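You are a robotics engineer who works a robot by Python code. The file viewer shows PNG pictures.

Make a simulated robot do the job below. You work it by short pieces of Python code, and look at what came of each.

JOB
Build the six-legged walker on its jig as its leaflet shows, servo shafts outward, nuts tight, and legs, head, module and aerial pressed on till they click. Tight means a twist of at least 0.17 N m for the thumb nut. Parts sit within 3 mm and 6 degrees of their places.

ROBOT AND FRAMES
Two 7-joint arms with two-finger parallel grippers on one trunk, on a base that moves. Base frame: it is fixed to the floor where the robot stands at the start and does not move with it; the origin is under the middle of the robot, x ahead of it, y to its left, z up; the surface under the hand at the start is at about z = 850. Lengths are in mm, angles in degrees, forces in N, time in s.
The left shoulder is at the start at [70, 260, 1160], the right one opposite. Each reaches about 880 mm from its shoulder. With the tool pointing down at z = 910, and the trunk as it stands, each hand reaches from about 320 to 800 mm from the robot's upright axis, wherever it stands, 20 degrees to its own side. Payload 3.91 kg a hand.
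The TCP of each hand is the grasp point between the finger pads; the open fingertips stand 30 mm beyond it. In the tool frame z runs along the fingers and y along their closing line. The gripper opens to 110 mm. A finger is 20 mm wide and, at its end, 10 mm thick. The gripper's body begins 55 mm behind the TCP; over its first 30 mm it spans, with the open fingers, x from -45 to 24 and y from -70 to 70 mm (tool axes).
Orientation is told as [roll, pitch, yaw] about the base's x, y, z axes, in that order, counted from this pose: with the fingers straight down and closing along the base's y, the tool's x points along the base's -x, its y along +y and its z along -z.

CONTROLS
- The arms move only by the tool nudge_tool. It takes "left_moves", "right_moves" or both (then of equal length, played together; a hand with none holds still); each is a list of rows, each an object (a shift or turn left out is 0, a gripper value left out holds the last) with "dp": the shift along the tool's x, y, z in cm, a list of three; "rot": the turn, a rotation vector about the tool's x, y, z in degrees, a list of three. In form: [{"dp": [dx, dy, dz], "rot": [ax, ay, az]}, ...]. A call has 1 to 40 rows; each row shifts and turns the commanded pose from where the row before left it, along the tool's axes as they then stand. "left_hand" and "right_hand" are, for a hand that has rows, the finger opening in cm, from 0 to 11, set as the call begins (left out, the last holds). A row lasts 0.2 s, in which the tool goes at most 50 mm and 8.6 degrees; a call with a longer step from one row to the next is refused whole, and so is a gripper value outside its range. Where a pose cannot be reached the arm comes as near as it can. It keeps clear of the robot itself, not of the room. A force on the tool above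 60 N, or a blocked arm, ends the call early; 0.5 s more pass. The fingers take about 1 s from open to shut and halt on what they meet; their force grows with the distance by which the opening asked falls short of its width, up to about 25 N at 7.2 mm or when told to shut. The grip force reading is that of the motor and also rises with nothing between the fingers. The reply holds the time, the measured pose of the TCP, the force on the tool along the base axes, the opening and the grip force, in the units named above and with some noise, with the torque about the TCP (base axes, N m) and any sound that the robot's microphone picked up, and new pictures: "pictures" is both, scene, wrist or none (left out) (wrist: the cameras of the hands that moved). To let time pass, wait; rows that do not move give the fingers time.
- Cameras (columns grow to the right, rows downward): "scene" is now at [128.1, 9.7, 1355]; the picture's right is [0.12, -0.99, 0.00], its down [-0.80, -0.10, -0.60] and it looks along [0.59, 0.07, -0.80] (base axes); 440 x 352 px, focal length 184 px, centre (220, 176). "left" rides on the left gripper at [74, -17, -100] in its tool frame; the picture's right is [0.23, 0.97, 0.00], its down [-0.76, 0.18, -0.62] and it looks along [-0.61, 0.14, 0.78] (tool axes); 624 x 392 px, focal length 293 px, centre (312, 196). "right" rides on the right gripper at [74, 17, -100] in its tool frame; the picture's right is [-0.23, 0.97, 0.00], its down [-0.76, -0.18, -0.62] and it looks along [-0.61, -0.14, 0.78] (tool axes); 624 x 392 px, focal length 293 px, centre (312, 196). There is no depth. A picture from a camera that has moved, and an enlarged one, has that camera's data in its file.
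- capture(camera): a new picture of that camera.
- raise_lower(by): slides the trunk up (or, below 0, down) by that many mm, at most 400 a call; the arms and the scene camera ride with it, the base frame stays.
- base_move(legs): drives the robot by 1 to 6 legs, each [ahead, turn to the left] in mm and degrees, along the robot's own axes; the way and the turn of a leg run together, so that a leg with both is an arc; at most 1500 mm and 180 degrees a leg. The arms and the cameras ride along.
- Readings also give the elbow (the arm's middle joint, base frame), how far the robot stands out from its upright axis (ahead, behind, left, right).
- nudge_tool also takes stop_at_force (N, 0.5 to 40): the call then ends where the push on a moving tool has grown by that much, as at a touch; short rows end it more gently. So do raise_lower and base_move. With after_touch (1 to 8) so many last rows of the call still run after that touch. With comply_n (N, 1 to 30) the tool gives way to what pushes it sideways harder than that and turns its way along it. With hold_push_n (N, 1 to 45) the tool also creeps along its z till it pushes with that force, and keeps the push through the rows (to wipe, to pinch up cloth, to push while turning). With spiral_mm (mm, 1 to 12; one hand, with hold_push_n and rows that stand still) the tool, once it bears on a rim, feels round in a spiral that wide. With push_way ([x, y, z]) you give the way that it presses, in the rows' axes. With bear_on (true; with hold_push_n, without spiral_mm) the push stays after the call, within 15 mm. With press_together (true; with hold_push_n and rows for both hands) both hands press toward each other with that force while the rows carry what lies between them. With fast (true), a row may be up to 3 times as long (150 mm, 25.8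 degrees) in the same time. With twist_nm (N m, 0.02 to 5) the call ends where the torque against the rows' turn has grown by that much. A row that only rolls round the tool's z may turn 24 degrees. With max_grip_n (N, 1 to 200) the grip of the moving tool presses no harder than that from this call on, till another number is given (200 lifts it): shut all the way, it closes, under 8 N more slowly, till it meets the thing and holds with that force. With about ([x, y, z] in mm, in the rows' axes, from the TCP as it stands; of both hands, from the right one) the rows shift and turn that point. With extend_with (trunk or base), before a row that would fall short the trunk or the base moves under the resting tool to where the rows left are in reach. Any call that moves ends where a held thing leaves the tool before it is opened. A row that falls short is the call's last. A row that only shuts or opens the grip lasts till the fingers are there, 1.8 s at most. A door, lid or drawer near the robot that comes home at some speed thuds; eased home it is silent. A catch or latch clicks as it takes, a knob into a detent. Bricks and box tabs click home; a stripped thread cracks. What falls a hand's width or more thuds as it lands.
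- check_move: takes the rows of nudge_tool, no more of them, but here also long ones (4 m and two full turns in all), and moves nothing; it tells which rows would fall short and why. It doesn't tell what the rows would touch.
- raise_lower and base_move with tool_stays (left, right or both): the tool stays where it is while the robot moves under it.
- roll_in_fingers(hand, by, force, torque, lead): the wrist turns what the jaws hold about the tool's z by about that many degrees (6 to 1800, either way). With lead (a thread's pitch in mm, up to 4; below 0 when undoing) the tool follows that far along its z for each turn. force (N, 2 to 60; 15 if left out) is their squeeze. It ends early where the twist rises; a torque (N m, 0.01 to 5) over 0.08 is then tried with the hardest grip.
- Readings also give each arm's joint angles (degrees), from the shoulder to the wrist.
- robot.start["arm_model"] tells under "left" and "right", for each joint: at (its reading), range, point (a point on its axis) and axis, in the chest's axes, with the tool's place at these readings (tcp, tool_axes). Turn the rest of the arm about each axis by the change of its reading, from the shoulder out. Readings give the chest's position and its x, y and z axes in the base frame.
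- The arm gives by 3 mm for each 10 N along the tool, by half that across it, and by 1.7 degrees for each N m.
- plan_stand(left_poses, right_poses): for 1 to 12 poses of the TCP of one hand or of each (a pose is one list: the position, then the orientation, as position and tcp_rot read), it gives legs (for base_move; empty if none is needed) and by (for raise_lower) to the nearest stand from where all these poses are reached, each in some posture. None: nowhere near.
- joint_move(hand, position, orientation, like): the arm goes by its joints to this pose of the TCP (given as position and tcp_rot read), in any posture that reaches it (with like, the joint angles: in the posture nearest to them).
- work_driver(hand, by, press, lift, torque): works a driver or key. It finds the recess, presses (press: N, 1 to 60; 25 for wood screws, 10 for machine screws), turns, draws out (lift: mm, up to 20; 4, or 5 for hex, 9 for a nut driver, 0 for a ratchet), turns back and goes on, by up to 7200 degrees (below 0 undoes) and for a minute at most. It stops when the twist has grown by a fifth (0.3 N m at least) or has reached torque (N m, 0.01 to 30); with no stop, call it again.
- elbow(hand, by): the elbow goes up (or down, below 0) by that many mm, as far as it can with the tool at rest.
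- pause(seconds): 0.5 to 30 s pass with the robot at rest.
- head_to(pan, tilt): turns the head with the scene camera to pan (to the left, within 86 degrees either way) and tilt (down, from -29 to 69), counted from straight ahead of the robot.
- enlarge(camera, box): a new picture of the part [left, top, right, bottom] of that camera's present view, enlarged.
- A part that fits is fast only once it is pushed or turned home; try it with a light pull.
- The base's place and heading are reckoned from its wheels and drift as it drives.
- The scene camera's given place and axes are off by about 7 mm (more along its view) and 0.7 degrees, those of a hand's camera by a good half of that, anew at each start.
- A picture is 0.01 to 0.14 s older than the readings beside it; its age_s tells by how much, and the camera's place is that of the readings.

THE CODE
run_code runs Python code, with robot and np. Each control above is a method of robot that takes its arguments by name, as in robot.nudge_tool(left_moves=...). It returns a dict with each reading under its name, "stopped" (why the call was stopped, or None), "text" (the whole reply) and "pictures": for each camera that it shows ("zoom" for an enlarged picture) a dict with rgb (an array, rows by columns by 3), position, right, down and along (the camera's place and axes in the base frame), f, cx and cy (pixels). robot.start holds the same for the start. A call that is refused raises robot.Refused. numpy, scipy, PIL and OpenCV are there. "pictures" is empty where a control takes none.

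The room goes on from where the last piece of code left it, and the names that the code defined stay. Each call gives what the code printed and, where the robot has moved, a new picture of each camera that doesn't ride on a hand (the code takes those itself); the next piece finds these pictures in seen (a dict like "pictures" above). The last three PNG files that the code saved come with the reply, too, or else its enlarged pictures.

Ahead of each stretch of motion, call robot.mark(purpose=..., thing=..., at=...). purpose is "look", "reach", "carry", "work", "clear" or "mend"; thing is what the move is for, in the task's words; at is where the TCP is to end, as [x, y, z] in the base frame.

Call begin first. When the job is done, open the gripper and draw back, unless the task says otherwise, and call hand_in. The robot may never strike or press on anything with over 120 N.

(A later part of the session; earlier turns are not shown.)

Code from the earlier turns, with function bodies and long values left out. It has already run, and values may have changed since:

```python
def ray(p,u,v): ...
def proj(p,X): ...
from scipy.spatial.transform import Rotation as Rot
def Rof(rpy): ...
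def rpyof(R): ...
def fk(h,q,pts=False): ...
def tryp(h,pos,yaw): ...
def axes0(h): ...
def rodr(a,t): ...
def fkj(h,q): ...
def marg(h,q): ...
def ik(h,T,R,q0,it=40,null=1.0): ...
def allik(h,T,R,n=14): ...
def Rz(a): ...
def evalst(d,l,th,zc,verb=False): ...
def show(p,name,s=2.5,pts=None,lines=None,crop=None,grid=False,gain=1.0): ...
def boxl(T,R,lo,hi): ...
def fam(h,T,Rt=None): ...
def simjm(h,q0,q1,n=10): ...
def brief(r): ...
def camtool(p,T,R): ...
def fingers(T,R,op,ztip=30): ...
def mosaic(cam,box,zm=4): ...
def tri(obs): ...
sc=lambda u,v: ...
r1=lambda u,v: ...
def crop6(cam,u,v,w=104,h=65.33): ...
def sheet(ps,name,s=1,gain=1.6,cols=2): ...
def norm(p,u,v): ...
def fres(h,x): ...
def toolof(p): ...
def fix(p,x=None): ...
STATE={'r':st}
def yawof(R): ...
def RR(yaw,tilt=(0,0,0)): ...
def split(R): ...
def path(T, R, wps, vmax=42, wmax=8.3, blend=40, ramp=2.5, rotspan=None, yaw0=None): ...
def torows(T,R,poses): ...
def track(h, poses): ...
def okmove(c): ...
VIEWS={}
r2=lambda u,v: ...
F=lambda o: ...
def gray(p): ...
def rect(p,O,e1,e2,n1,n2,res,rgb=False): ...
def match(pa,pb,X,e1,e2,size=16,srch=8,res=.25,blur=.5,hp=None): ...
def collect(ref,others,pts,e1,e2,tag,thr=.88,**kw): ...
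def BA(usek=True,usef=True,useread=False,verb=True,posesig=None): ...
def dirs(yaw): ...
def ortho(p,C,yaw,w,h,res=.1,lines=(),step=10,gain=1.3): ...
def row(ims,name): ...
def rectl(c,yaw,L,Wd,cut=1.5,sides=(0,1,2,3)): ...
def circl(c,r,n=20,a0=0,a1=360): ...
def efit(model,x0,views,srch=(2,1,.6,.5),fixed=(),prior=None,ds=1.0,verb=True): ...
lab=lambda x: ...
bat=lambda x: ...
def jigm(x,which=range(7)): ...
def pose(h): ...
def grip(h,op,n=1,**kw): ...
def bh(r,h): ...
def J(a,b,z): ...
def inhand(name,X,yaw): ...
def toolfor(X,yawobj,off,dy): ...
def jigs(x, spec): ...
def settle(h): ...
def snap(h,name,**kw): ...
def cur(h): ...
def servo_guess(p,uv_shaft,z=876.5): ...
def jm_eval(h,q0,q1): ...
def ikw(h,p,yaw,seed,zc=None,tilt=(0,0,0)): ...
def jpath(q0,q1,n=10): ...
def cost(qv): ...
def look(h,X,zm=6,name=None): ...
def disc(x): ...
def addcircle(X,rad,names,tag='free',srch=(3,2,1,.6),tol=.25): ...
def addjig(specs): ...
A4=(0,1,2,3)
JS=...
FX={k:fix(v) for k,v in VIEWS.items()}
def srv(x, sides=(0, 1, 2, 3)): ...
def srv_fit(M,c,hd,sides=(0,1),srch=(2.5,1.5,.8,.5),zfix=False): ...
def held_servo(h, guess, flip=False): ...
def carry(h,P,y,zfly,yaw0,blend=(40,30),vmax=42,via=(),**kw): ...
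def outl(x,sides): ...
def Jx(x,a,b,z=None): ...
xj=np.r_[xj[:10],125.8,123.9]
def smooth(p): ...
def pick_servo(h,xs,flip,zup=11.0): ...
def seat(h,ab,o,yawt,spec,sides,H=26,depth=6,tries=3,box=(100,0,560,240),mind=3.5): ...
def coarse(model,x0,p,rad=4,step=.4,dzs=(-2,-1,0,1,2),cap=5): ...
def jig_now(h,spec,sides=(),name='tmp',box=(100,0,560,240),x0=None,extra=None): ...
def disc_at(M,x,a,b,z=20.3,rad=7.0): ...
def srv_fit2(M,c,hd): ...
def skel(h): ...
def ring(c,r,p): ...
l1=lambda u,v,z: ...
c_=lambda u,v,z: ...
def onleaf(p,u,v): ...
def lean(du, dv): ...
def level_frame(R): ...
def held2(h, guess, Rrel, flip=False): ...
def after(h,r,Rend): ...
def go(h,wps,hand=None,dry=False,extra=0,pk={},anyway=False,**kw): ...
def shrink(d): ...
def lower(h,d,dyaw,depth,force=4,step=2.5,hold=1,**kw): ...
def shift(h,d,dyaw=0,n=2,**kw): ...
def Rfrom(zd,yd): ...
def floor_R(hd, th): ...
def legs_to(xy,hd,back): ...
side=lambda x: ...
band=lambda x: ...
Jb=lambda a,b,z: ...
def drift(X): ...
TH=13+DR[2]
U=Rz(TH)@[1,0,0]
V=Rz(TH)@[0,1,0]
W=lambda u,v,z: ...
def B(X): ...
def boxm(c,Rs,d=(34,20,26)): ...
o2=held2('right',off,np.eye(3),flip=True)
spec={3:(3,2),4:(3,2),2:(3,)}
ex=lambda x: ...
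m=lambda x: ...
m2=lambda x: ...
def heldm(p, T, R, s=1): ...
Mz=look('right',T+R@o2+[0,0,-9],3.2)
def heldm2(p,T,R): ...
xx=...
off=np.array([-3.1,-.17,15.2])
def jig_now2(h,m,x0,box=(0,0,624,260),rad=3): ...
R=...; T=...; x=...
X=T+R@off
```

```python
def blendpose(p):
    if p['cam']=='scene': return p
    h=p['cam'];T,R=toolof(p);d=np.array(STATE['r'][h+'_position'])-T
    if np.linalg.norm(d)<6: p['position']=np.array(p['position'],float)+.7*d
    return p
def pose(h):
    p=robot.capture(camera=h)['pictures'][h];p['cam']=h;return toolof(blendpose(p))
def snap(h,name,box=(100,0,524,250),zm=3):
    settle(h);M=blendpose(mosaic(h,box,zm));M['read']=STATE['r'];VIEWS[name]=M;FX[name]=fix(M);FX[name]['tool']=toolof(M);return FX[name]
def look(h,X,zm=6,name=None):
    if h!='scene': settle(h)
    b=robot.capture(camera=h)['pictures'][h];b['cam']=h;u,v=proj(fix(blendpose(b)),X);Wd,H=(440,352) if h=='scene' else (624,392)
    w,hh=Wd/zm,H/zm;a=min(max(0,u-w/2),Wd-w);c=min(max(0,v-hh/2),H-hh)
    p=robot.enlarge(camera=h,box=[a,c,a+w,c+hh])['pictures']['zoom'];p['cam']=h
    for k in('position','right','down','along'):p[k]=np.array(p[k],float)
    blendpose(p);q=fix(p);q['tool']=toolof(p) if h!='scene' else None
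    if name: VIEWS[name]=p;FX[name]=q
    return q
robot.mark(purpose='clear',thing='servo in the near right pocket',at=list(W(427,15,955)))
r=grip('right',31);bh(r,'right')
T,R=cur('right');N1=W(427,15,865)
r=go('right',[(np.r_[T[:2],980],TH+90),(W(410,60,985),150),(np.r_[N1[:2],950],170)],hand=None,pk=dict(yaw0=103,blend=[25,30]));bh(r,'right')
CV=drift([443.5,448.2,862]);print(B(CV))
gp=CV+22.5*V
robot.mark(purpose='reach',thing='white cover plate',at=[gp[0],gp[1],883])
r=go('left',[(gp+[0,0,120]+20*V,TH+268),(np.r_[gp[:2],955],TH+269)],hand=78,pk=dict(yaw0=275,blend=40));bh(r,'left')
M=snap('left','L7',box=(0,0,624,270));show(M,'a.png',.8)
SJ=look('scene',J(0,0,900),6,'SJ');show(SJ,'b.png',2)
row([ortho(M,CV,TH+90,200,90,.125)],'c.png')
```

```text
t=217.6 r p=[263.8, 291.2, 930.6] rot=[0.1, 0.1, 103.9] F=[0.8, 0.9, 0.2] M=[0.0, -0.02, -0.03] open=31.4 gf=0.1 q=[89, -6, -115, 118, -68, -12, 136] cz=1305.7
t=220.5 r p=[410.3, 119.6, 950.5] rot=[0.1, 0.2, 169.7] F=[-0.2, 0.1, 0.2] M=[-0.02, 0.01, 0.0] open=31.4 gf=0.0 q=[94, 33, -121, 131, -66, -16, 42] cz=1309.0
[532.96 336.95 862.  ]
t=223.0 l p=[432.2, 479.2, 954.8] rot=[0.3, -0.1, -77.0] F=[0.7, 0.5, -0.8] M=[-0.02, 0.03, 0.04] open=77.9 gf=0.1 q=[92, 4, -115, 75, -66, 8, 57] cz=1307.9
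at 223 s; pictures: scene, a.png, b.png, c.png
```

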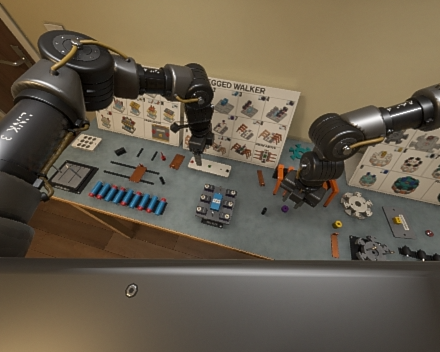

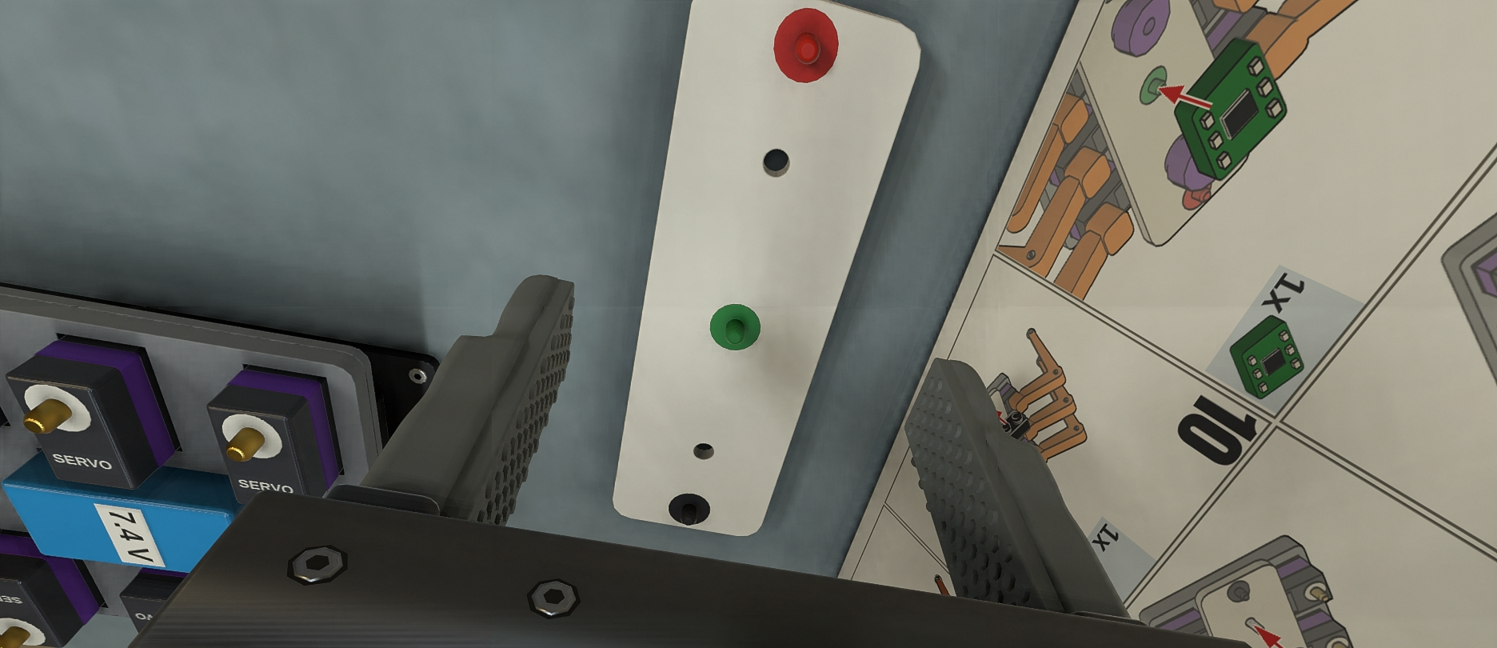

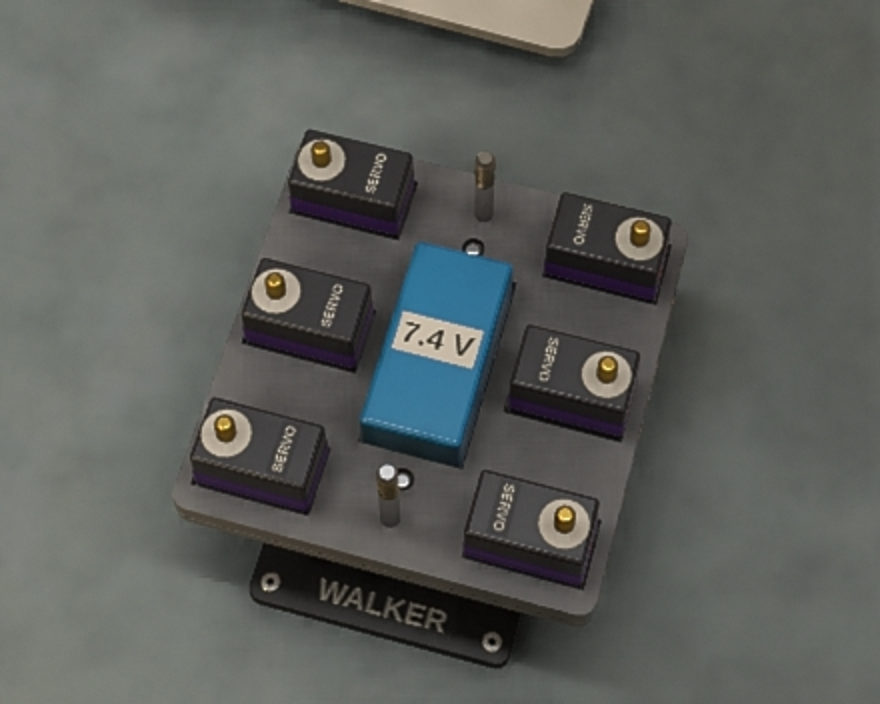

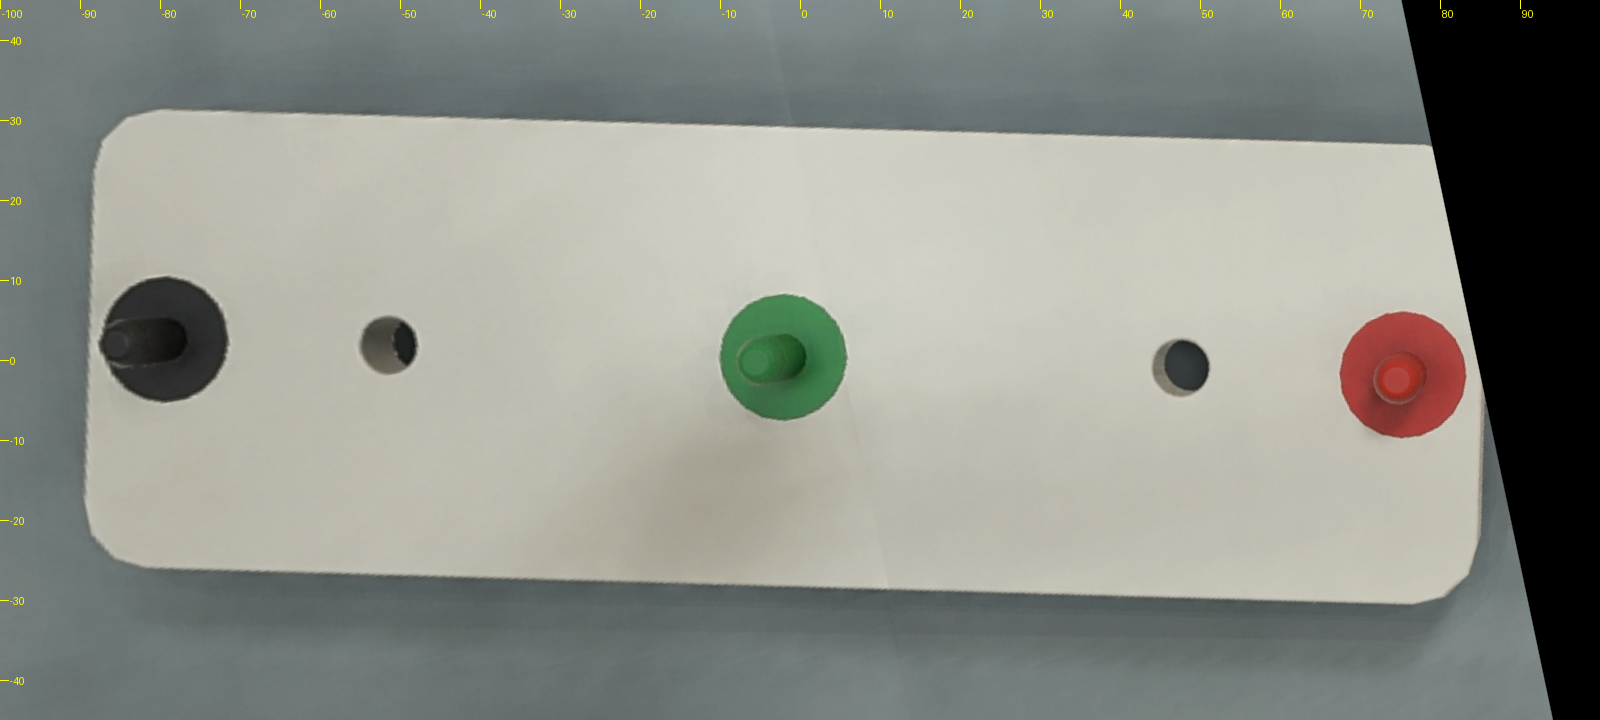

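```python
def covm(x,parts='hHgrbsS',span=(-75,75)):
    # x: centre, yaw toward the red end, width, hole r, disc r, peg distance
    c=np.array(x[:3]);e1,e2=dirs(x[3]);o=[]
    for k,a,rr in(('h',-50,x[5]),('H',50,x[5]),('g',0,x[6]),('r',x[7],x[6]),('b',-x[7],x[6])):
        if k in parts:o+=circl(c+a*e1,rr,16)
    for k,s in(('s',-1),('S',1)):
        if k in parts:o+=[[c+span[0]*e1+s*x[4]/2*e2,c+span[1]*e1+s*x[4]/2*e2]]
    return o
x0=np.array([*(CV-2.1*V-.4*U),862,TH+90-1.6,57.6,3.55,7.9,77.3])
xc=efit(covm,x0,[M],srch=(1,.6,.4));print(B(xc[:3]))
row([ortho(M,xc[:3],xc[3],200,80,.125,covm(xc))],'c.png')
xj_=efit(lambda x:jigs(x,{0:(0,1),1:(0,1)})+outl(x,(0,1)),coarse(lambda x:jigs(x,{0:(0,1),1:(0,1)}),xj,M,rad=3),[M],srch=(.7,.5,.4),fixed=range(4,12))
```

```text
fit [439.32 454.98 859.06 861.8  103.28  58.17   3.06   7.91  77.3 ] n,med [(196, 0.19)]
[532.97 333.26 859.06]
fit [297.46 340.71 893.61  13.84  45.    40.    21.2   35.2   61.2   31.2  125.8  123.9 ] n,med [(213, 0.03)]
at 223 s; pictures: c.png
```

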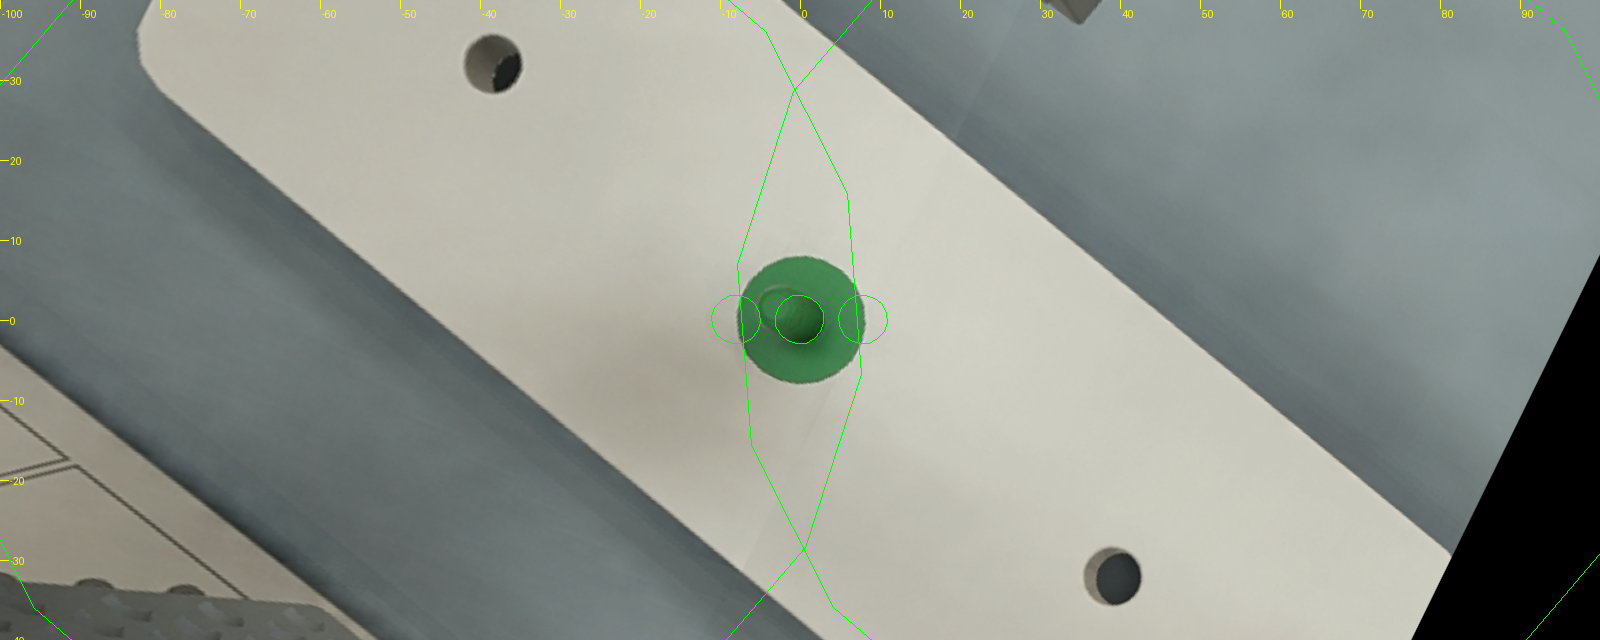

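```python
x0=np.array([*(CV-2.1*V-.4*U),TH+90-1.6,57.6,3.55,7.9,77.3])
xc=efit(covm,x0,[M],srch=(1,.6,.4));print(B(xc[:3]))
row([ortho(M,xc[:3],xc[3],200,80,.125,covm(xc))],'c.png')
```

```text
fit [438.86 455.69 860.23 102.19  57.87   3.66   8.03  78.1 ] n,med [(476, 0.03)]
[532.7  334.06 860.23]
at 223 s; pictures: c.png
```

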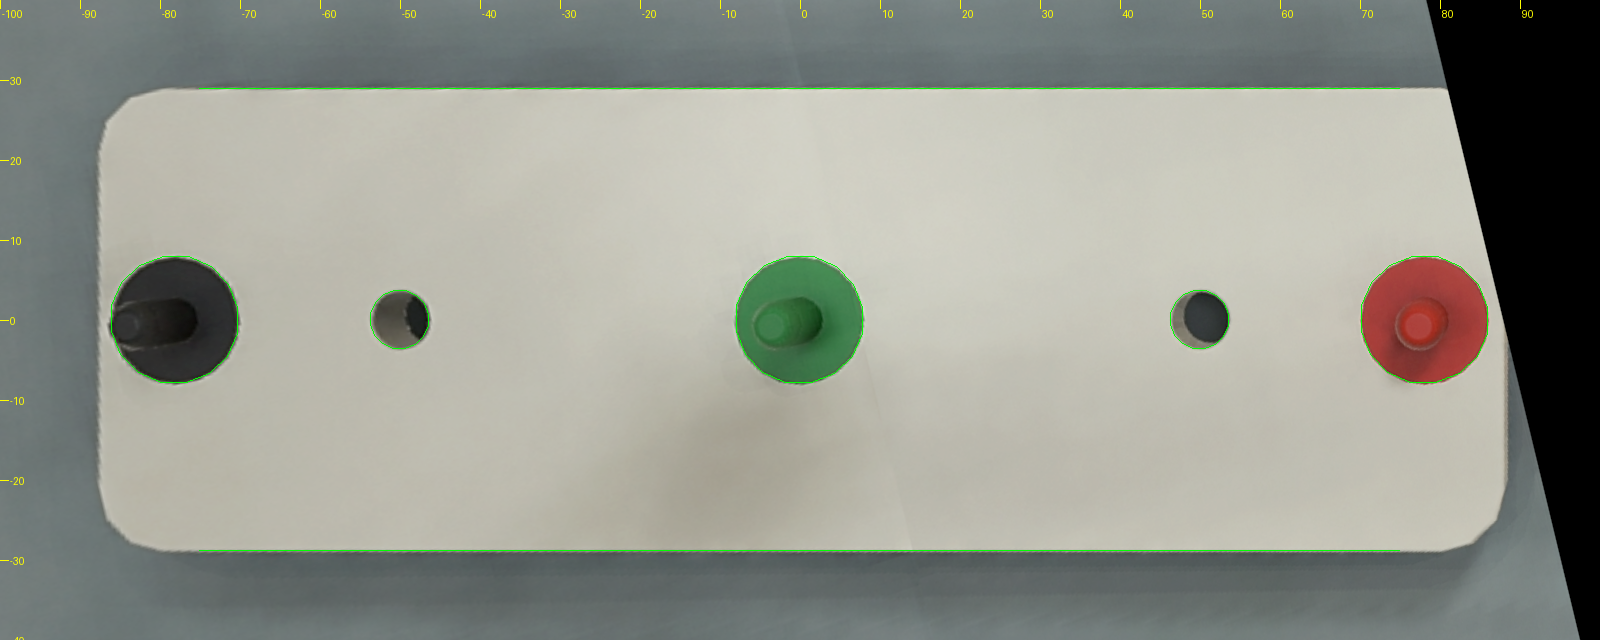

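```python
yg=xc[3]+180;g=xc[:3]+22.5*dirs(xc[3])[0]+[0,0,22.3]
r=go('left',[(g+[0,0,35],yg),(g+[0,0,10],yg)],hand=72,pk=dict(vmax=22,ramp=2,yaw0=283));bh(r,'left')
M=snap('left','L8',box=(100,0,560,260));x8=efit(lambda x:covm(x,'HgsS',(-10,60)),coarse(lambda x:covm(x,'HgsS',(-10,60)),xc,M,rad=3),[M],srch=(.7,.5,.4),fixed=(4,5,6,7))
T,R=M['tool'];g=x8[:3]+22.5*dirs(x8[3])[0]+[0,0,22.3];print(g-T)
r=lower('left',(g-T)[:2],0,T[2]-g[2],force=5,step=4,hold=1)
r=grip('left',0,max_grip_n=22);bh(r,'left')
M=snap('left','L9',box=(100,0,560,260));cm=lambda x:covm(x,'HgsS',(36,60))+covm(x,'sS',(-25,-5))
x9=efit(cm,coarse(cm,x8,M,rad=3),[M],srch=(.7,.5,.4),fixed=(4,5,6,7))
T,R=M['tool'];offc=R.T@(x9[:3]-T);dyc=(x9[3]+180-yawof(R)+180)%360-180;print(offc,dyc)
show(M,'a.png',1,lines=cm(x9))
```

```text
t=224.3 l p=[433.4, 477.0, 894.9] rot=[0.1, -0.1, -77.7] F=[-0.4, 0.1, 0.3] M=[-0.04, 0.0, 0.0] open=72.0 gf=0.0 q=[86, 2, -118, 68, -62, 6, 53] cz=1307.9
fit [439.47 455.97 861.01 102.26  57.87   3.66   8.03  78.1 ] n,med [(204, 0.03)]
[  0.95   0.37 -11.02]
t=225.5 l p=[435.7, 478.1, 882.9] rot=[0.1, -0.1, -77.7] F=[-0.5, 0.0, 0.2] M=[0.01, 0.0, 0.03] open=72.0 gf=0.0 q=[84, 1, -119, 66, -61, 6, 52] cz=1307.9
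t=226.5 l p=[435.8, 477.8, 883.3] rot=[0.1, -0.1, -77.9] F=[-0.9, 0.8, -0.3] M=[0.0, 0.02, -0.03] open=57.3 gf=21.6 q=[85, 1, -119, 66, -61, 6, 52] cz=1307.9
fit [440.4  456.27 862.02 101.81  57.87   3.66   8.03  78.1 ] n,med [(152, 0.03)]
[-22.23   0.13  21.07] -0.288721678489992
at 227 s; pictures: scene, a.png
```

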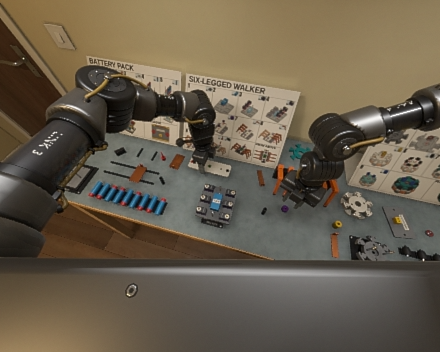

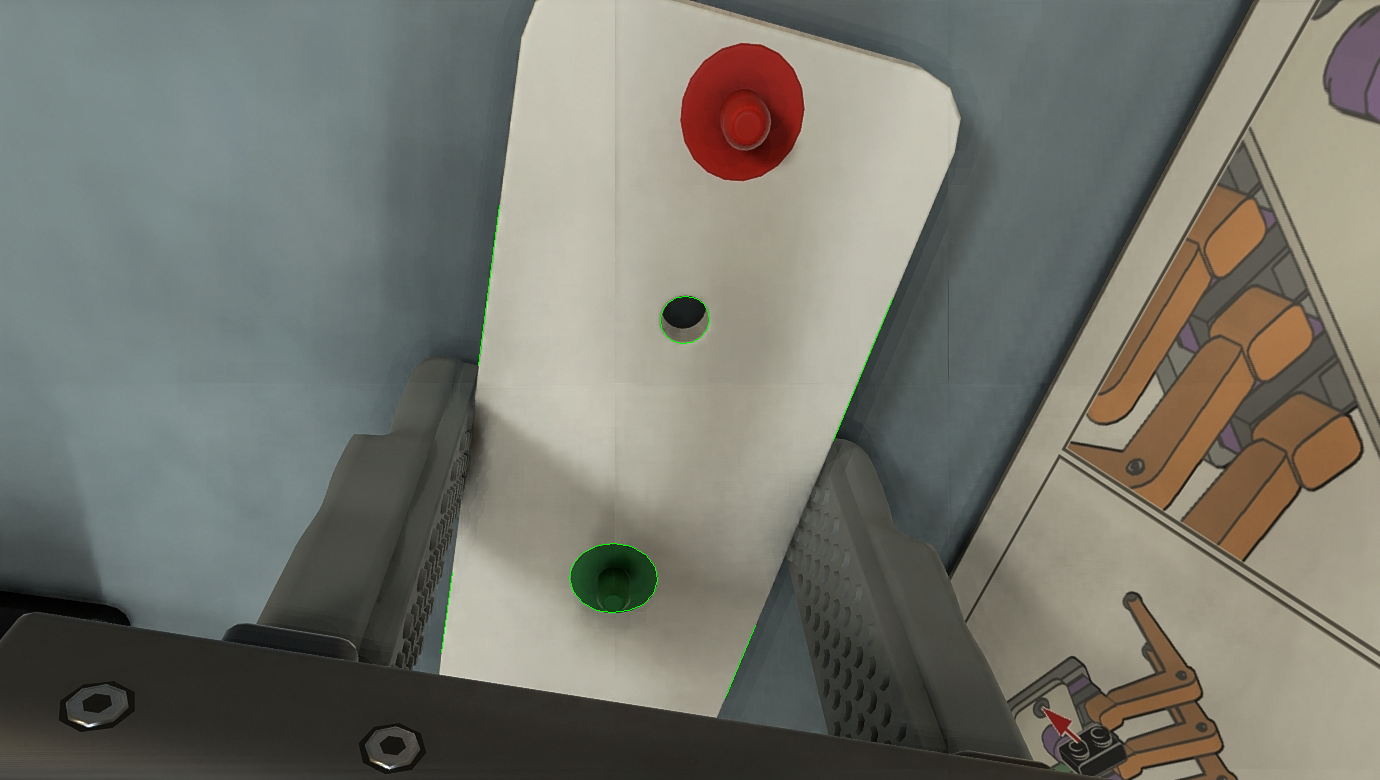

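```python
def over(p,u,v,Xb):
    o,d=ray(p,u,v);t=((Xb-o)[:2]@d[:2])/(d[:2]@d[:2]);X=o+d*t;return X[2]-Xb[2],np.linalg.norm((X-Xb)[:2])
f=fix(VIEWS['R4']);xx=efit(lambda x:jigs(x,JS['R4']),[300.3,334.6,894,13,*xj[4:]],[f],srch=(1.5,.8,.5),fixed=range(4,12))
print('far',over(f,708/.85,102/.85,Jx(xx,50,0)),'near',over(f,853/.85,612/.85,Jx(xx,-50,0)))
PH=40
xj[:3]=[297.7,342.3,894.3]
P,y=toolfor(J(0,0,894.3+PH+6+7),TH+180,offc,dyc)
robot.mark(purpose='carry',thing='white cover plate',at=list(P-[0,0,27]))
T,R=cur('left')
wp=[(np.r_[T[:2],990],282),(np.r_[P[:2],995],y),(P,y)]
pk=dict(yaw0=282,vmax=28,wmax=7,blend=[40,15])
go('left',wp,dry=True,pk=pk)
```

```text
fit [300.38 334.62 894.22  13.02  45.    40.    21.2   35.2   61.2   31.2  125.8  123.9 ] n,med [(318, 0.06)]
far (np.float64(37.13901255200676), np.float64(0.053597060008242624)) near (np.float64(34.23402273954355), np.float64(0.12927919660699458))
19 rows; ik err 0.0 end [ 100.   -4. -119.  108.  -59.    0.    5.] minmarg [ 67.  19.  27.  34.  20. 103. 115.]
every row is in reach
at 227 s; pictures: scene
```

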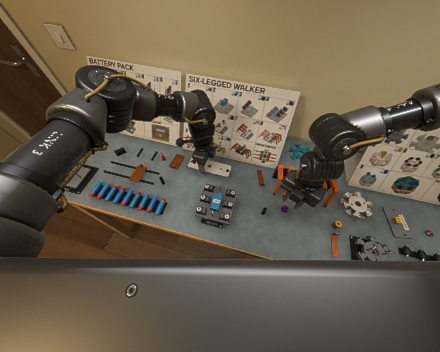

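```python
PH=35
P,y=toolfor(J(0,0,894.3+PH+6+7),TH+180,offc,dyc)
wp=[(np.r_[T[:2],985],282),(np.r_[P[:2],988],y),(P,y)]
r=go('left',wp,pk=pk);bh(r,'left')
M=snap('left','L10',box=(0,0,624,270));T,R=M['tool']
xq=np.array([*(T+R@offc),yawof(R)+180+dyc,*xc[4:]]);cm=lambda x:covm(x,'HgrsS',(36,78))+covm(x,'sS',(-25,-5))
x10=efit(cm,coarse(cm,xq,M,rad=2),[M],srch=(.7,.5,.4),fixed=(4,5,6,7));print(R.T@(x10[:3]-T))
show(M,'a.png',.9,lines=cm(x10)+jigs(xj,{i:A4 for i in range(6)})+outl(xj,A4))
```

```text
t=230.8 l p=[319.7, 348.2, 961.6] rot=[-0.3, 0.0, -165.7] F=[-0.1, -0.5, -0.1] M=[-0.01, 0.01, -0.04] open=57.3 gf=21.0 q=[99, -4, -119, 108, -59, 0, 5] cz=1305.9
fit [297.95 343.09 940.19  14.09  57.87   3.66   8.03  78.1 ] n,med [(236, 0.05)]
[-22.24   0.09  21.07]
at 231 s; pictures: scene, a.png
```

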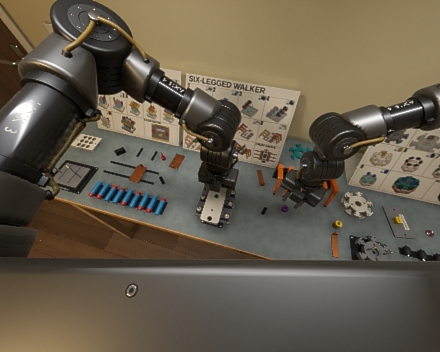

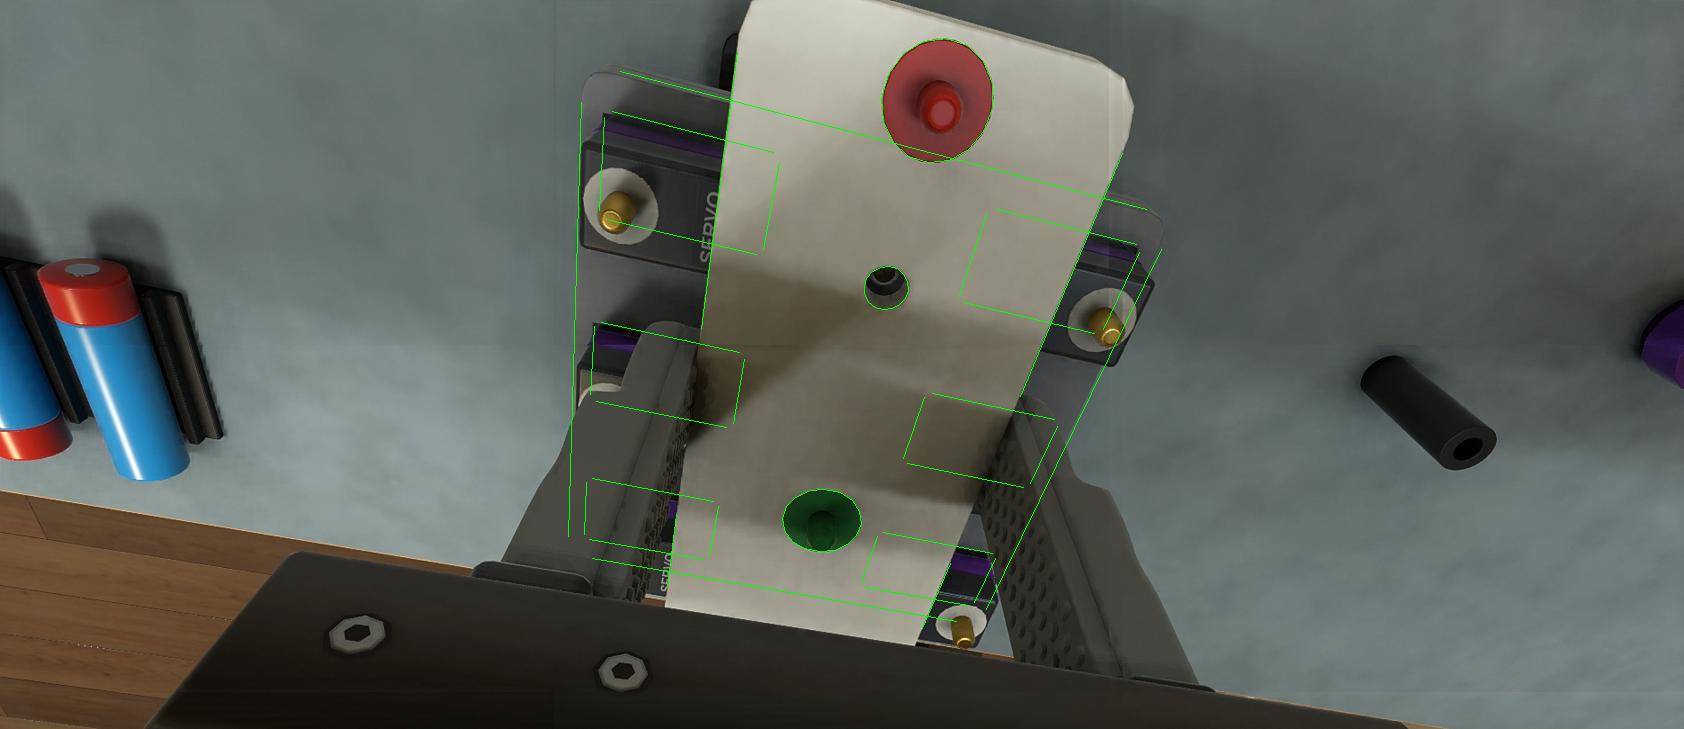

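```python
def seg(x,a0,b0,a1,b1,z=0): return [[Jx(x,a0,b0,z),Jx(x,a1,b1,z)]]
jm=lambda x:seg(x,62.9,55,62.9,40)+seg(x,62.9,-55,62.9,-47)+seg(x,56,61.95,47,61.95)+seg(x,28,61.95,12,61.95)+seg(x,56,-61.95,50,-61.95)+seg(x,55.6,56,55.6,38)+seg(x,55.6,-56,55.6,-47)+seg(x,10.6,56,10.6,50)
dm=lambda x:circl(Jx(x,45,49,20.3),6.96,12)+circl(Jx(x,45,-49,20.3),6.96,12)+circl(Jx(x,-45,-49,20.3),6.96,12)
xa=efit(dm,coarse(dm,xj,M,rad=3),[M],srch=(.8,.5,.4),fixed=range(4,12))
xb_=efit(jm,xa,[M],srch=(.8,.5,.4),fixed=range(4,12))
show(M,'a.png',1.7,lines=jm(xb_)+dm(xb_),crop=(600,40,1400,760),gain=1.5)
print('offset',xb_[:3]-x10[:3],'dyaw',xb_[3]-x10[3]%360)
SJ=look('scene',J(-40,0,920),6);show(SJ,'b.png',2)
```

```text
fit [296.7  342.74 892.69  13.85  45.    40.    21.2   35.2   61.2   31.2  125.8  123.9 ] n,med [(143, 0.14)]
fit [297.25 342.44 893.99  13.92  45.    40.    21.2   35.2   61.2   31.2  125.8  123.9 ] n,med [(84, 0.06)]
offset [ -0.71  -0.65 -46.19] dyaw -0.17341740566396702
at 231 s; pictures: a.png, b.png
```

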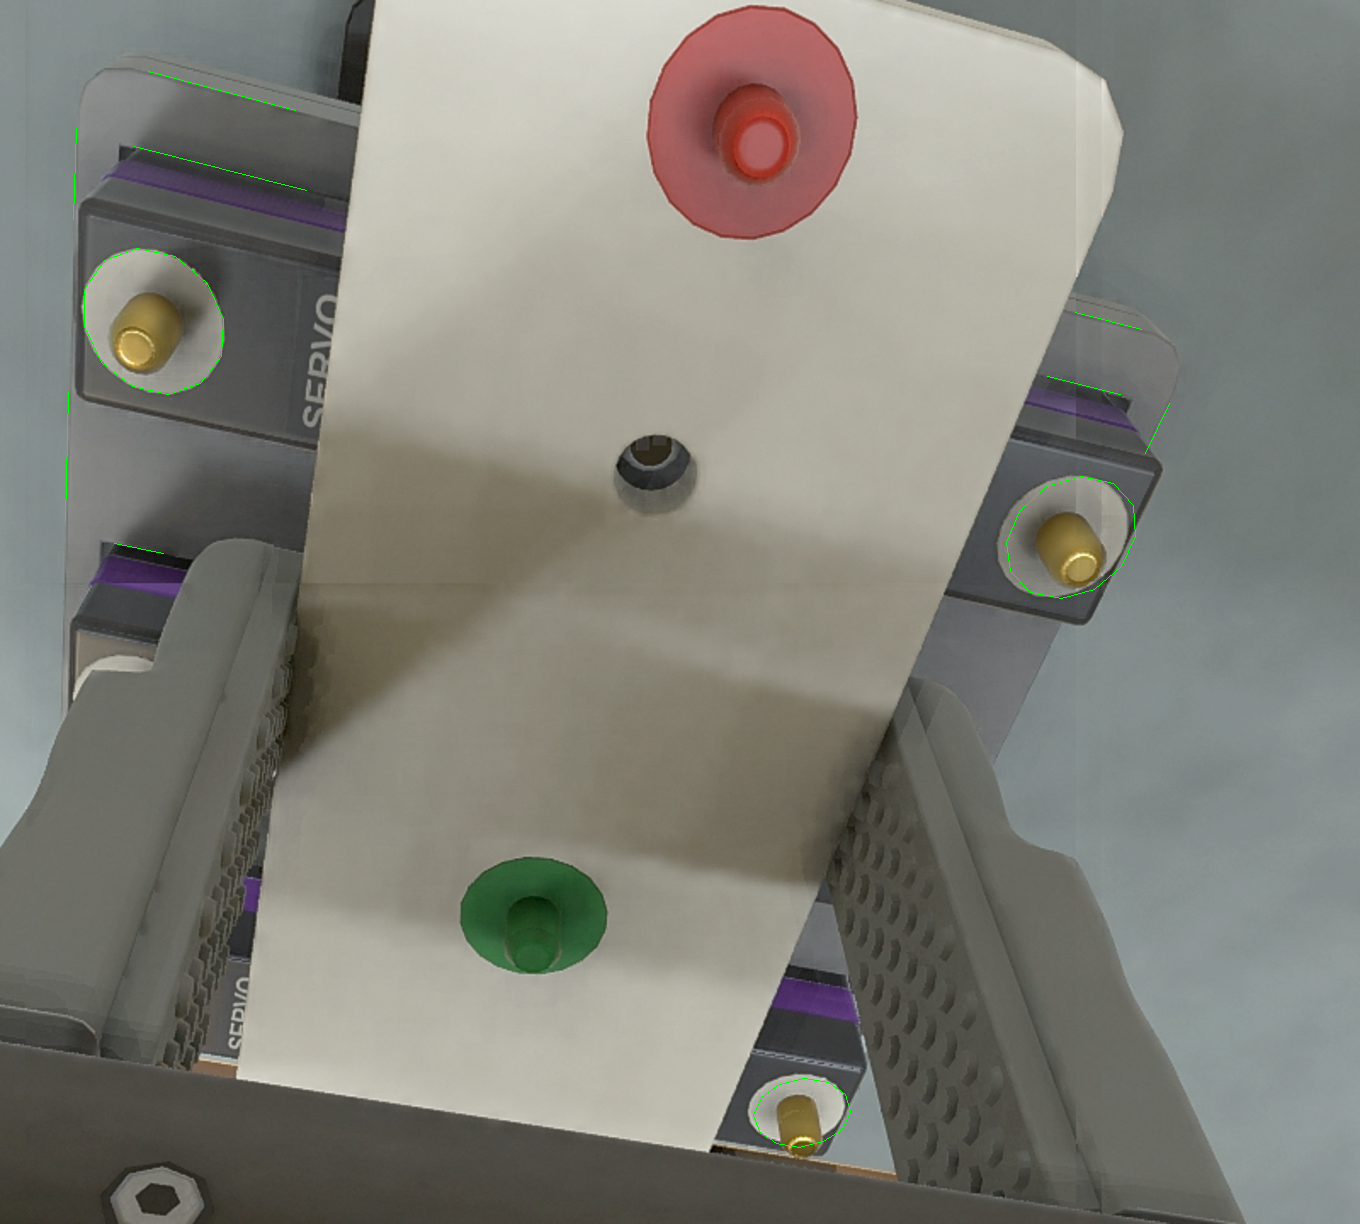

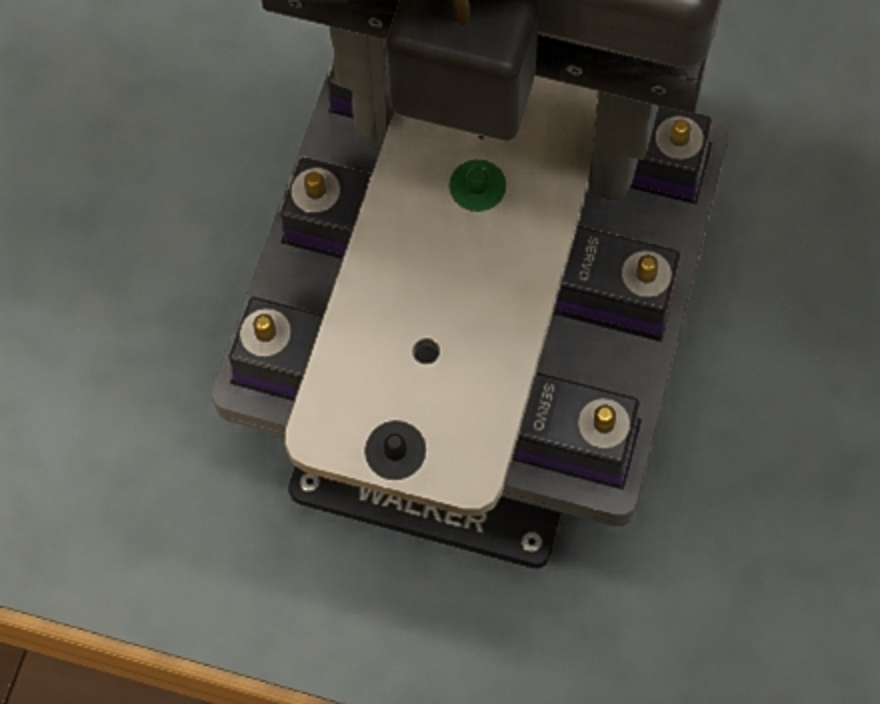

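```python
r=lower('left',(xb_[:3]-x10[:3])[:2],-.17,23,force=5,step=2.5,hold=2)
M=snap('left','L11',box=(100,0,560,270));T,R=M['tool']
xq=np.array([*(T+R@offc),yawof(R)+180+dyc,*xc[4:]]);cm=lambda x:covm(x,'HgrsS',(36,78))+covm(x,'sS',(-25,-5))
x11=efit(cm,coarse(cm,xq,M,rad=2),[M],srch=(.7,.5,.4),fixed=(4,5,6,7));print(R.T@(x11[:3]-T))
xb_=efit(jm,coarse(lambda x:jm(x)+dm(x)[:24],xj,M,rad=3),[M],srch=(.8,.5,.4),fixed=range(4,12));print(x11[:3]-xb_[:3])
show(M,'a.png',1,lines=cm(x11)+jm(xb_))
SJ=look('scene',J(-40,0,920),6);show(SJ,'b.png',2)
```

```text
t=233.9 l p=[318.7, 348.1, 943.1] rot=[-0.3, 0.1, -166.2] F=[-1.1, -0.7, 0.7] M=[0.01, 0.01, 0.02] open=57.3 gf=20.4 q=[97, -5, -121, 107, -58, -2, 4] cz=1305.4 stopped in row 12 (left hand): the force on the tool changed by as much as was asked; the commanded pose now lies on the row's line, as far along as the tool got
fit [296.67 342.87 921.6   13.65  57.87   3.66   8.03  78.1 ] n,med [(236, 0.05)]
[-22.25   0.09  21.17]
fit [296.4  342.63 894.51  13.9   45.    40.    21.2   35.2   61.2   31.2  125.8  123.9 ] n,med [(86, 0.04)]
[ 0.27  0.24 27.09]
at 234 s; pictures: scene, a.png, b.png
```

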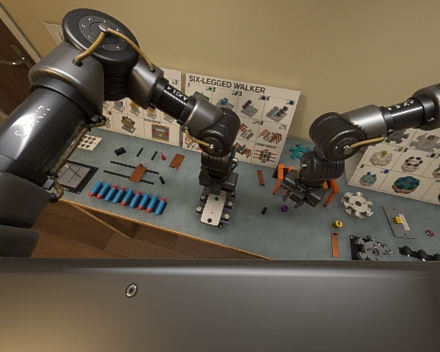

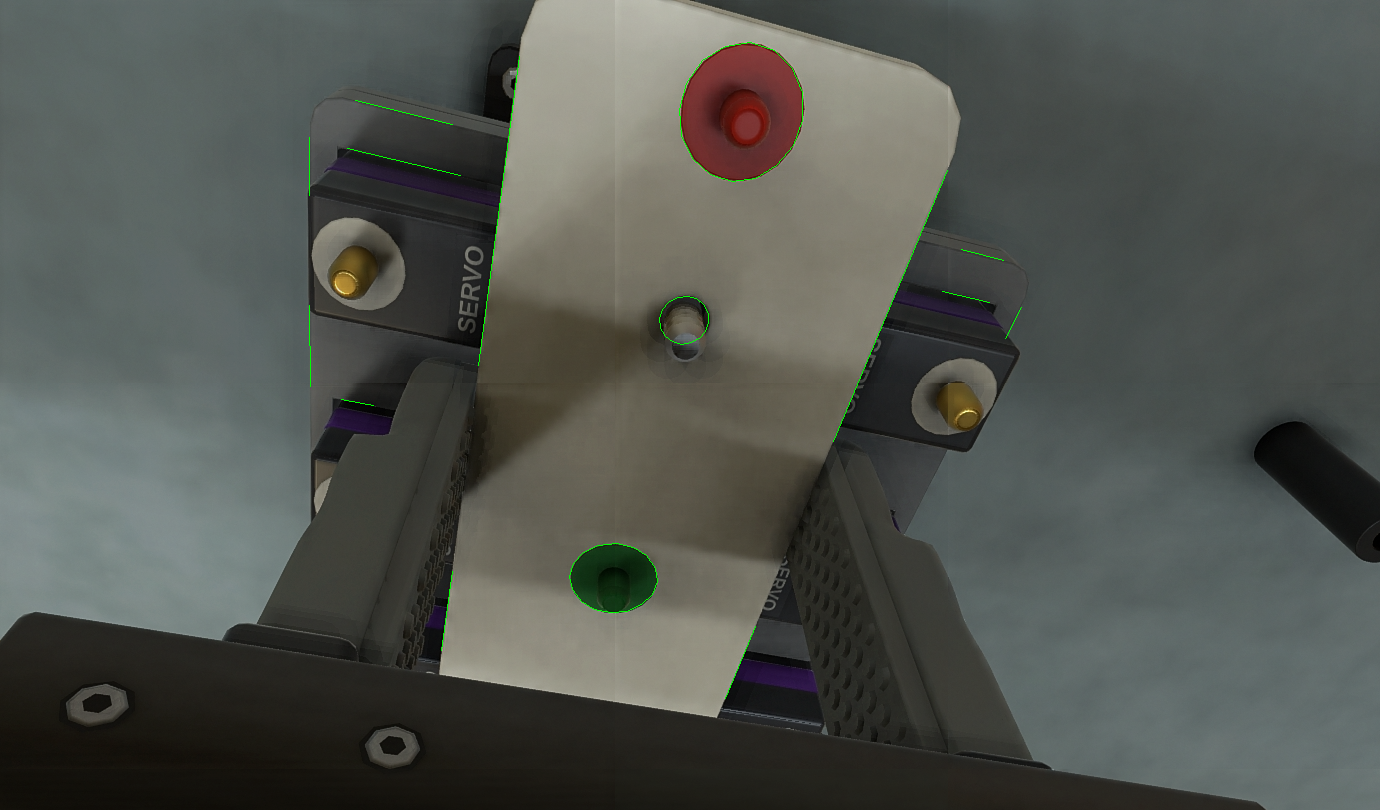

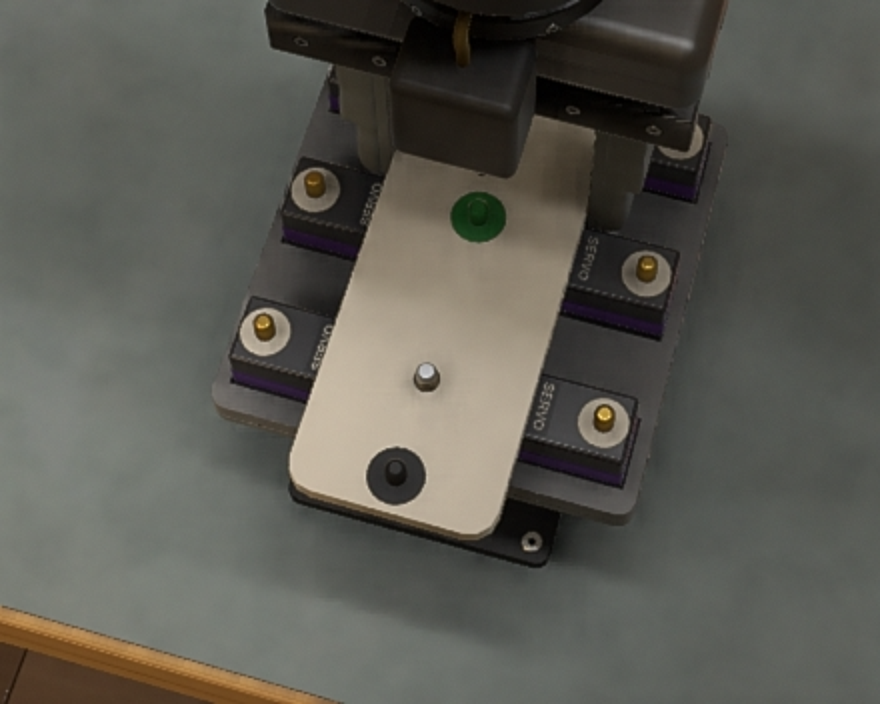

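```python
robot.mark(purpose='clear',thing='white cover plate',at=list(W(480,560,1000)))
r=grip('left',70);bh(r,'left')
T,R=cur('left')
r=go('left',[(np.r_[T[:2],995],193),(W(480,560,1000),235)],pk=dict(yaw0=193,blend=30));bh(r,'left')
SJ=look('scene',J(0,0,920),6,'SJ2');show(SJ,'b.png',2)
M=look('right',N1,5,'N1z');show(M,'a.png',1.6,gain=1.3,pts=[N1])
row([ortho(M,N1,0,50,50,.07,step=5),ortho(look('scene',N1),N1,0,50,50,.07,step=5)],'c.png')
```

```text
t=234.4 l p=[319.1, 348.2, 942.9] rot=[-0.3, 0.1, -166.2] F=[0.2, -0.7, -0.3] M=[-0.02, 0.04, 0.02] open=70.3 gf=0.1 q=[97, -5, -121, 107, -58, -2, 4] cz=1305.5
t=237.1 l p=[334.9, 663.5, 1000.0] rot=[0.0, -0.2, -125.1] F=[-0.2, -0.2, 0.0] M=[0.02, 0.03, 0.0] open=70.3 gf=0.1 q=[103, 29, -125, 89, -62, 12, -4] cz=1307.2
at 237 s; pictures: scene, b.png, a.png, c.png
```

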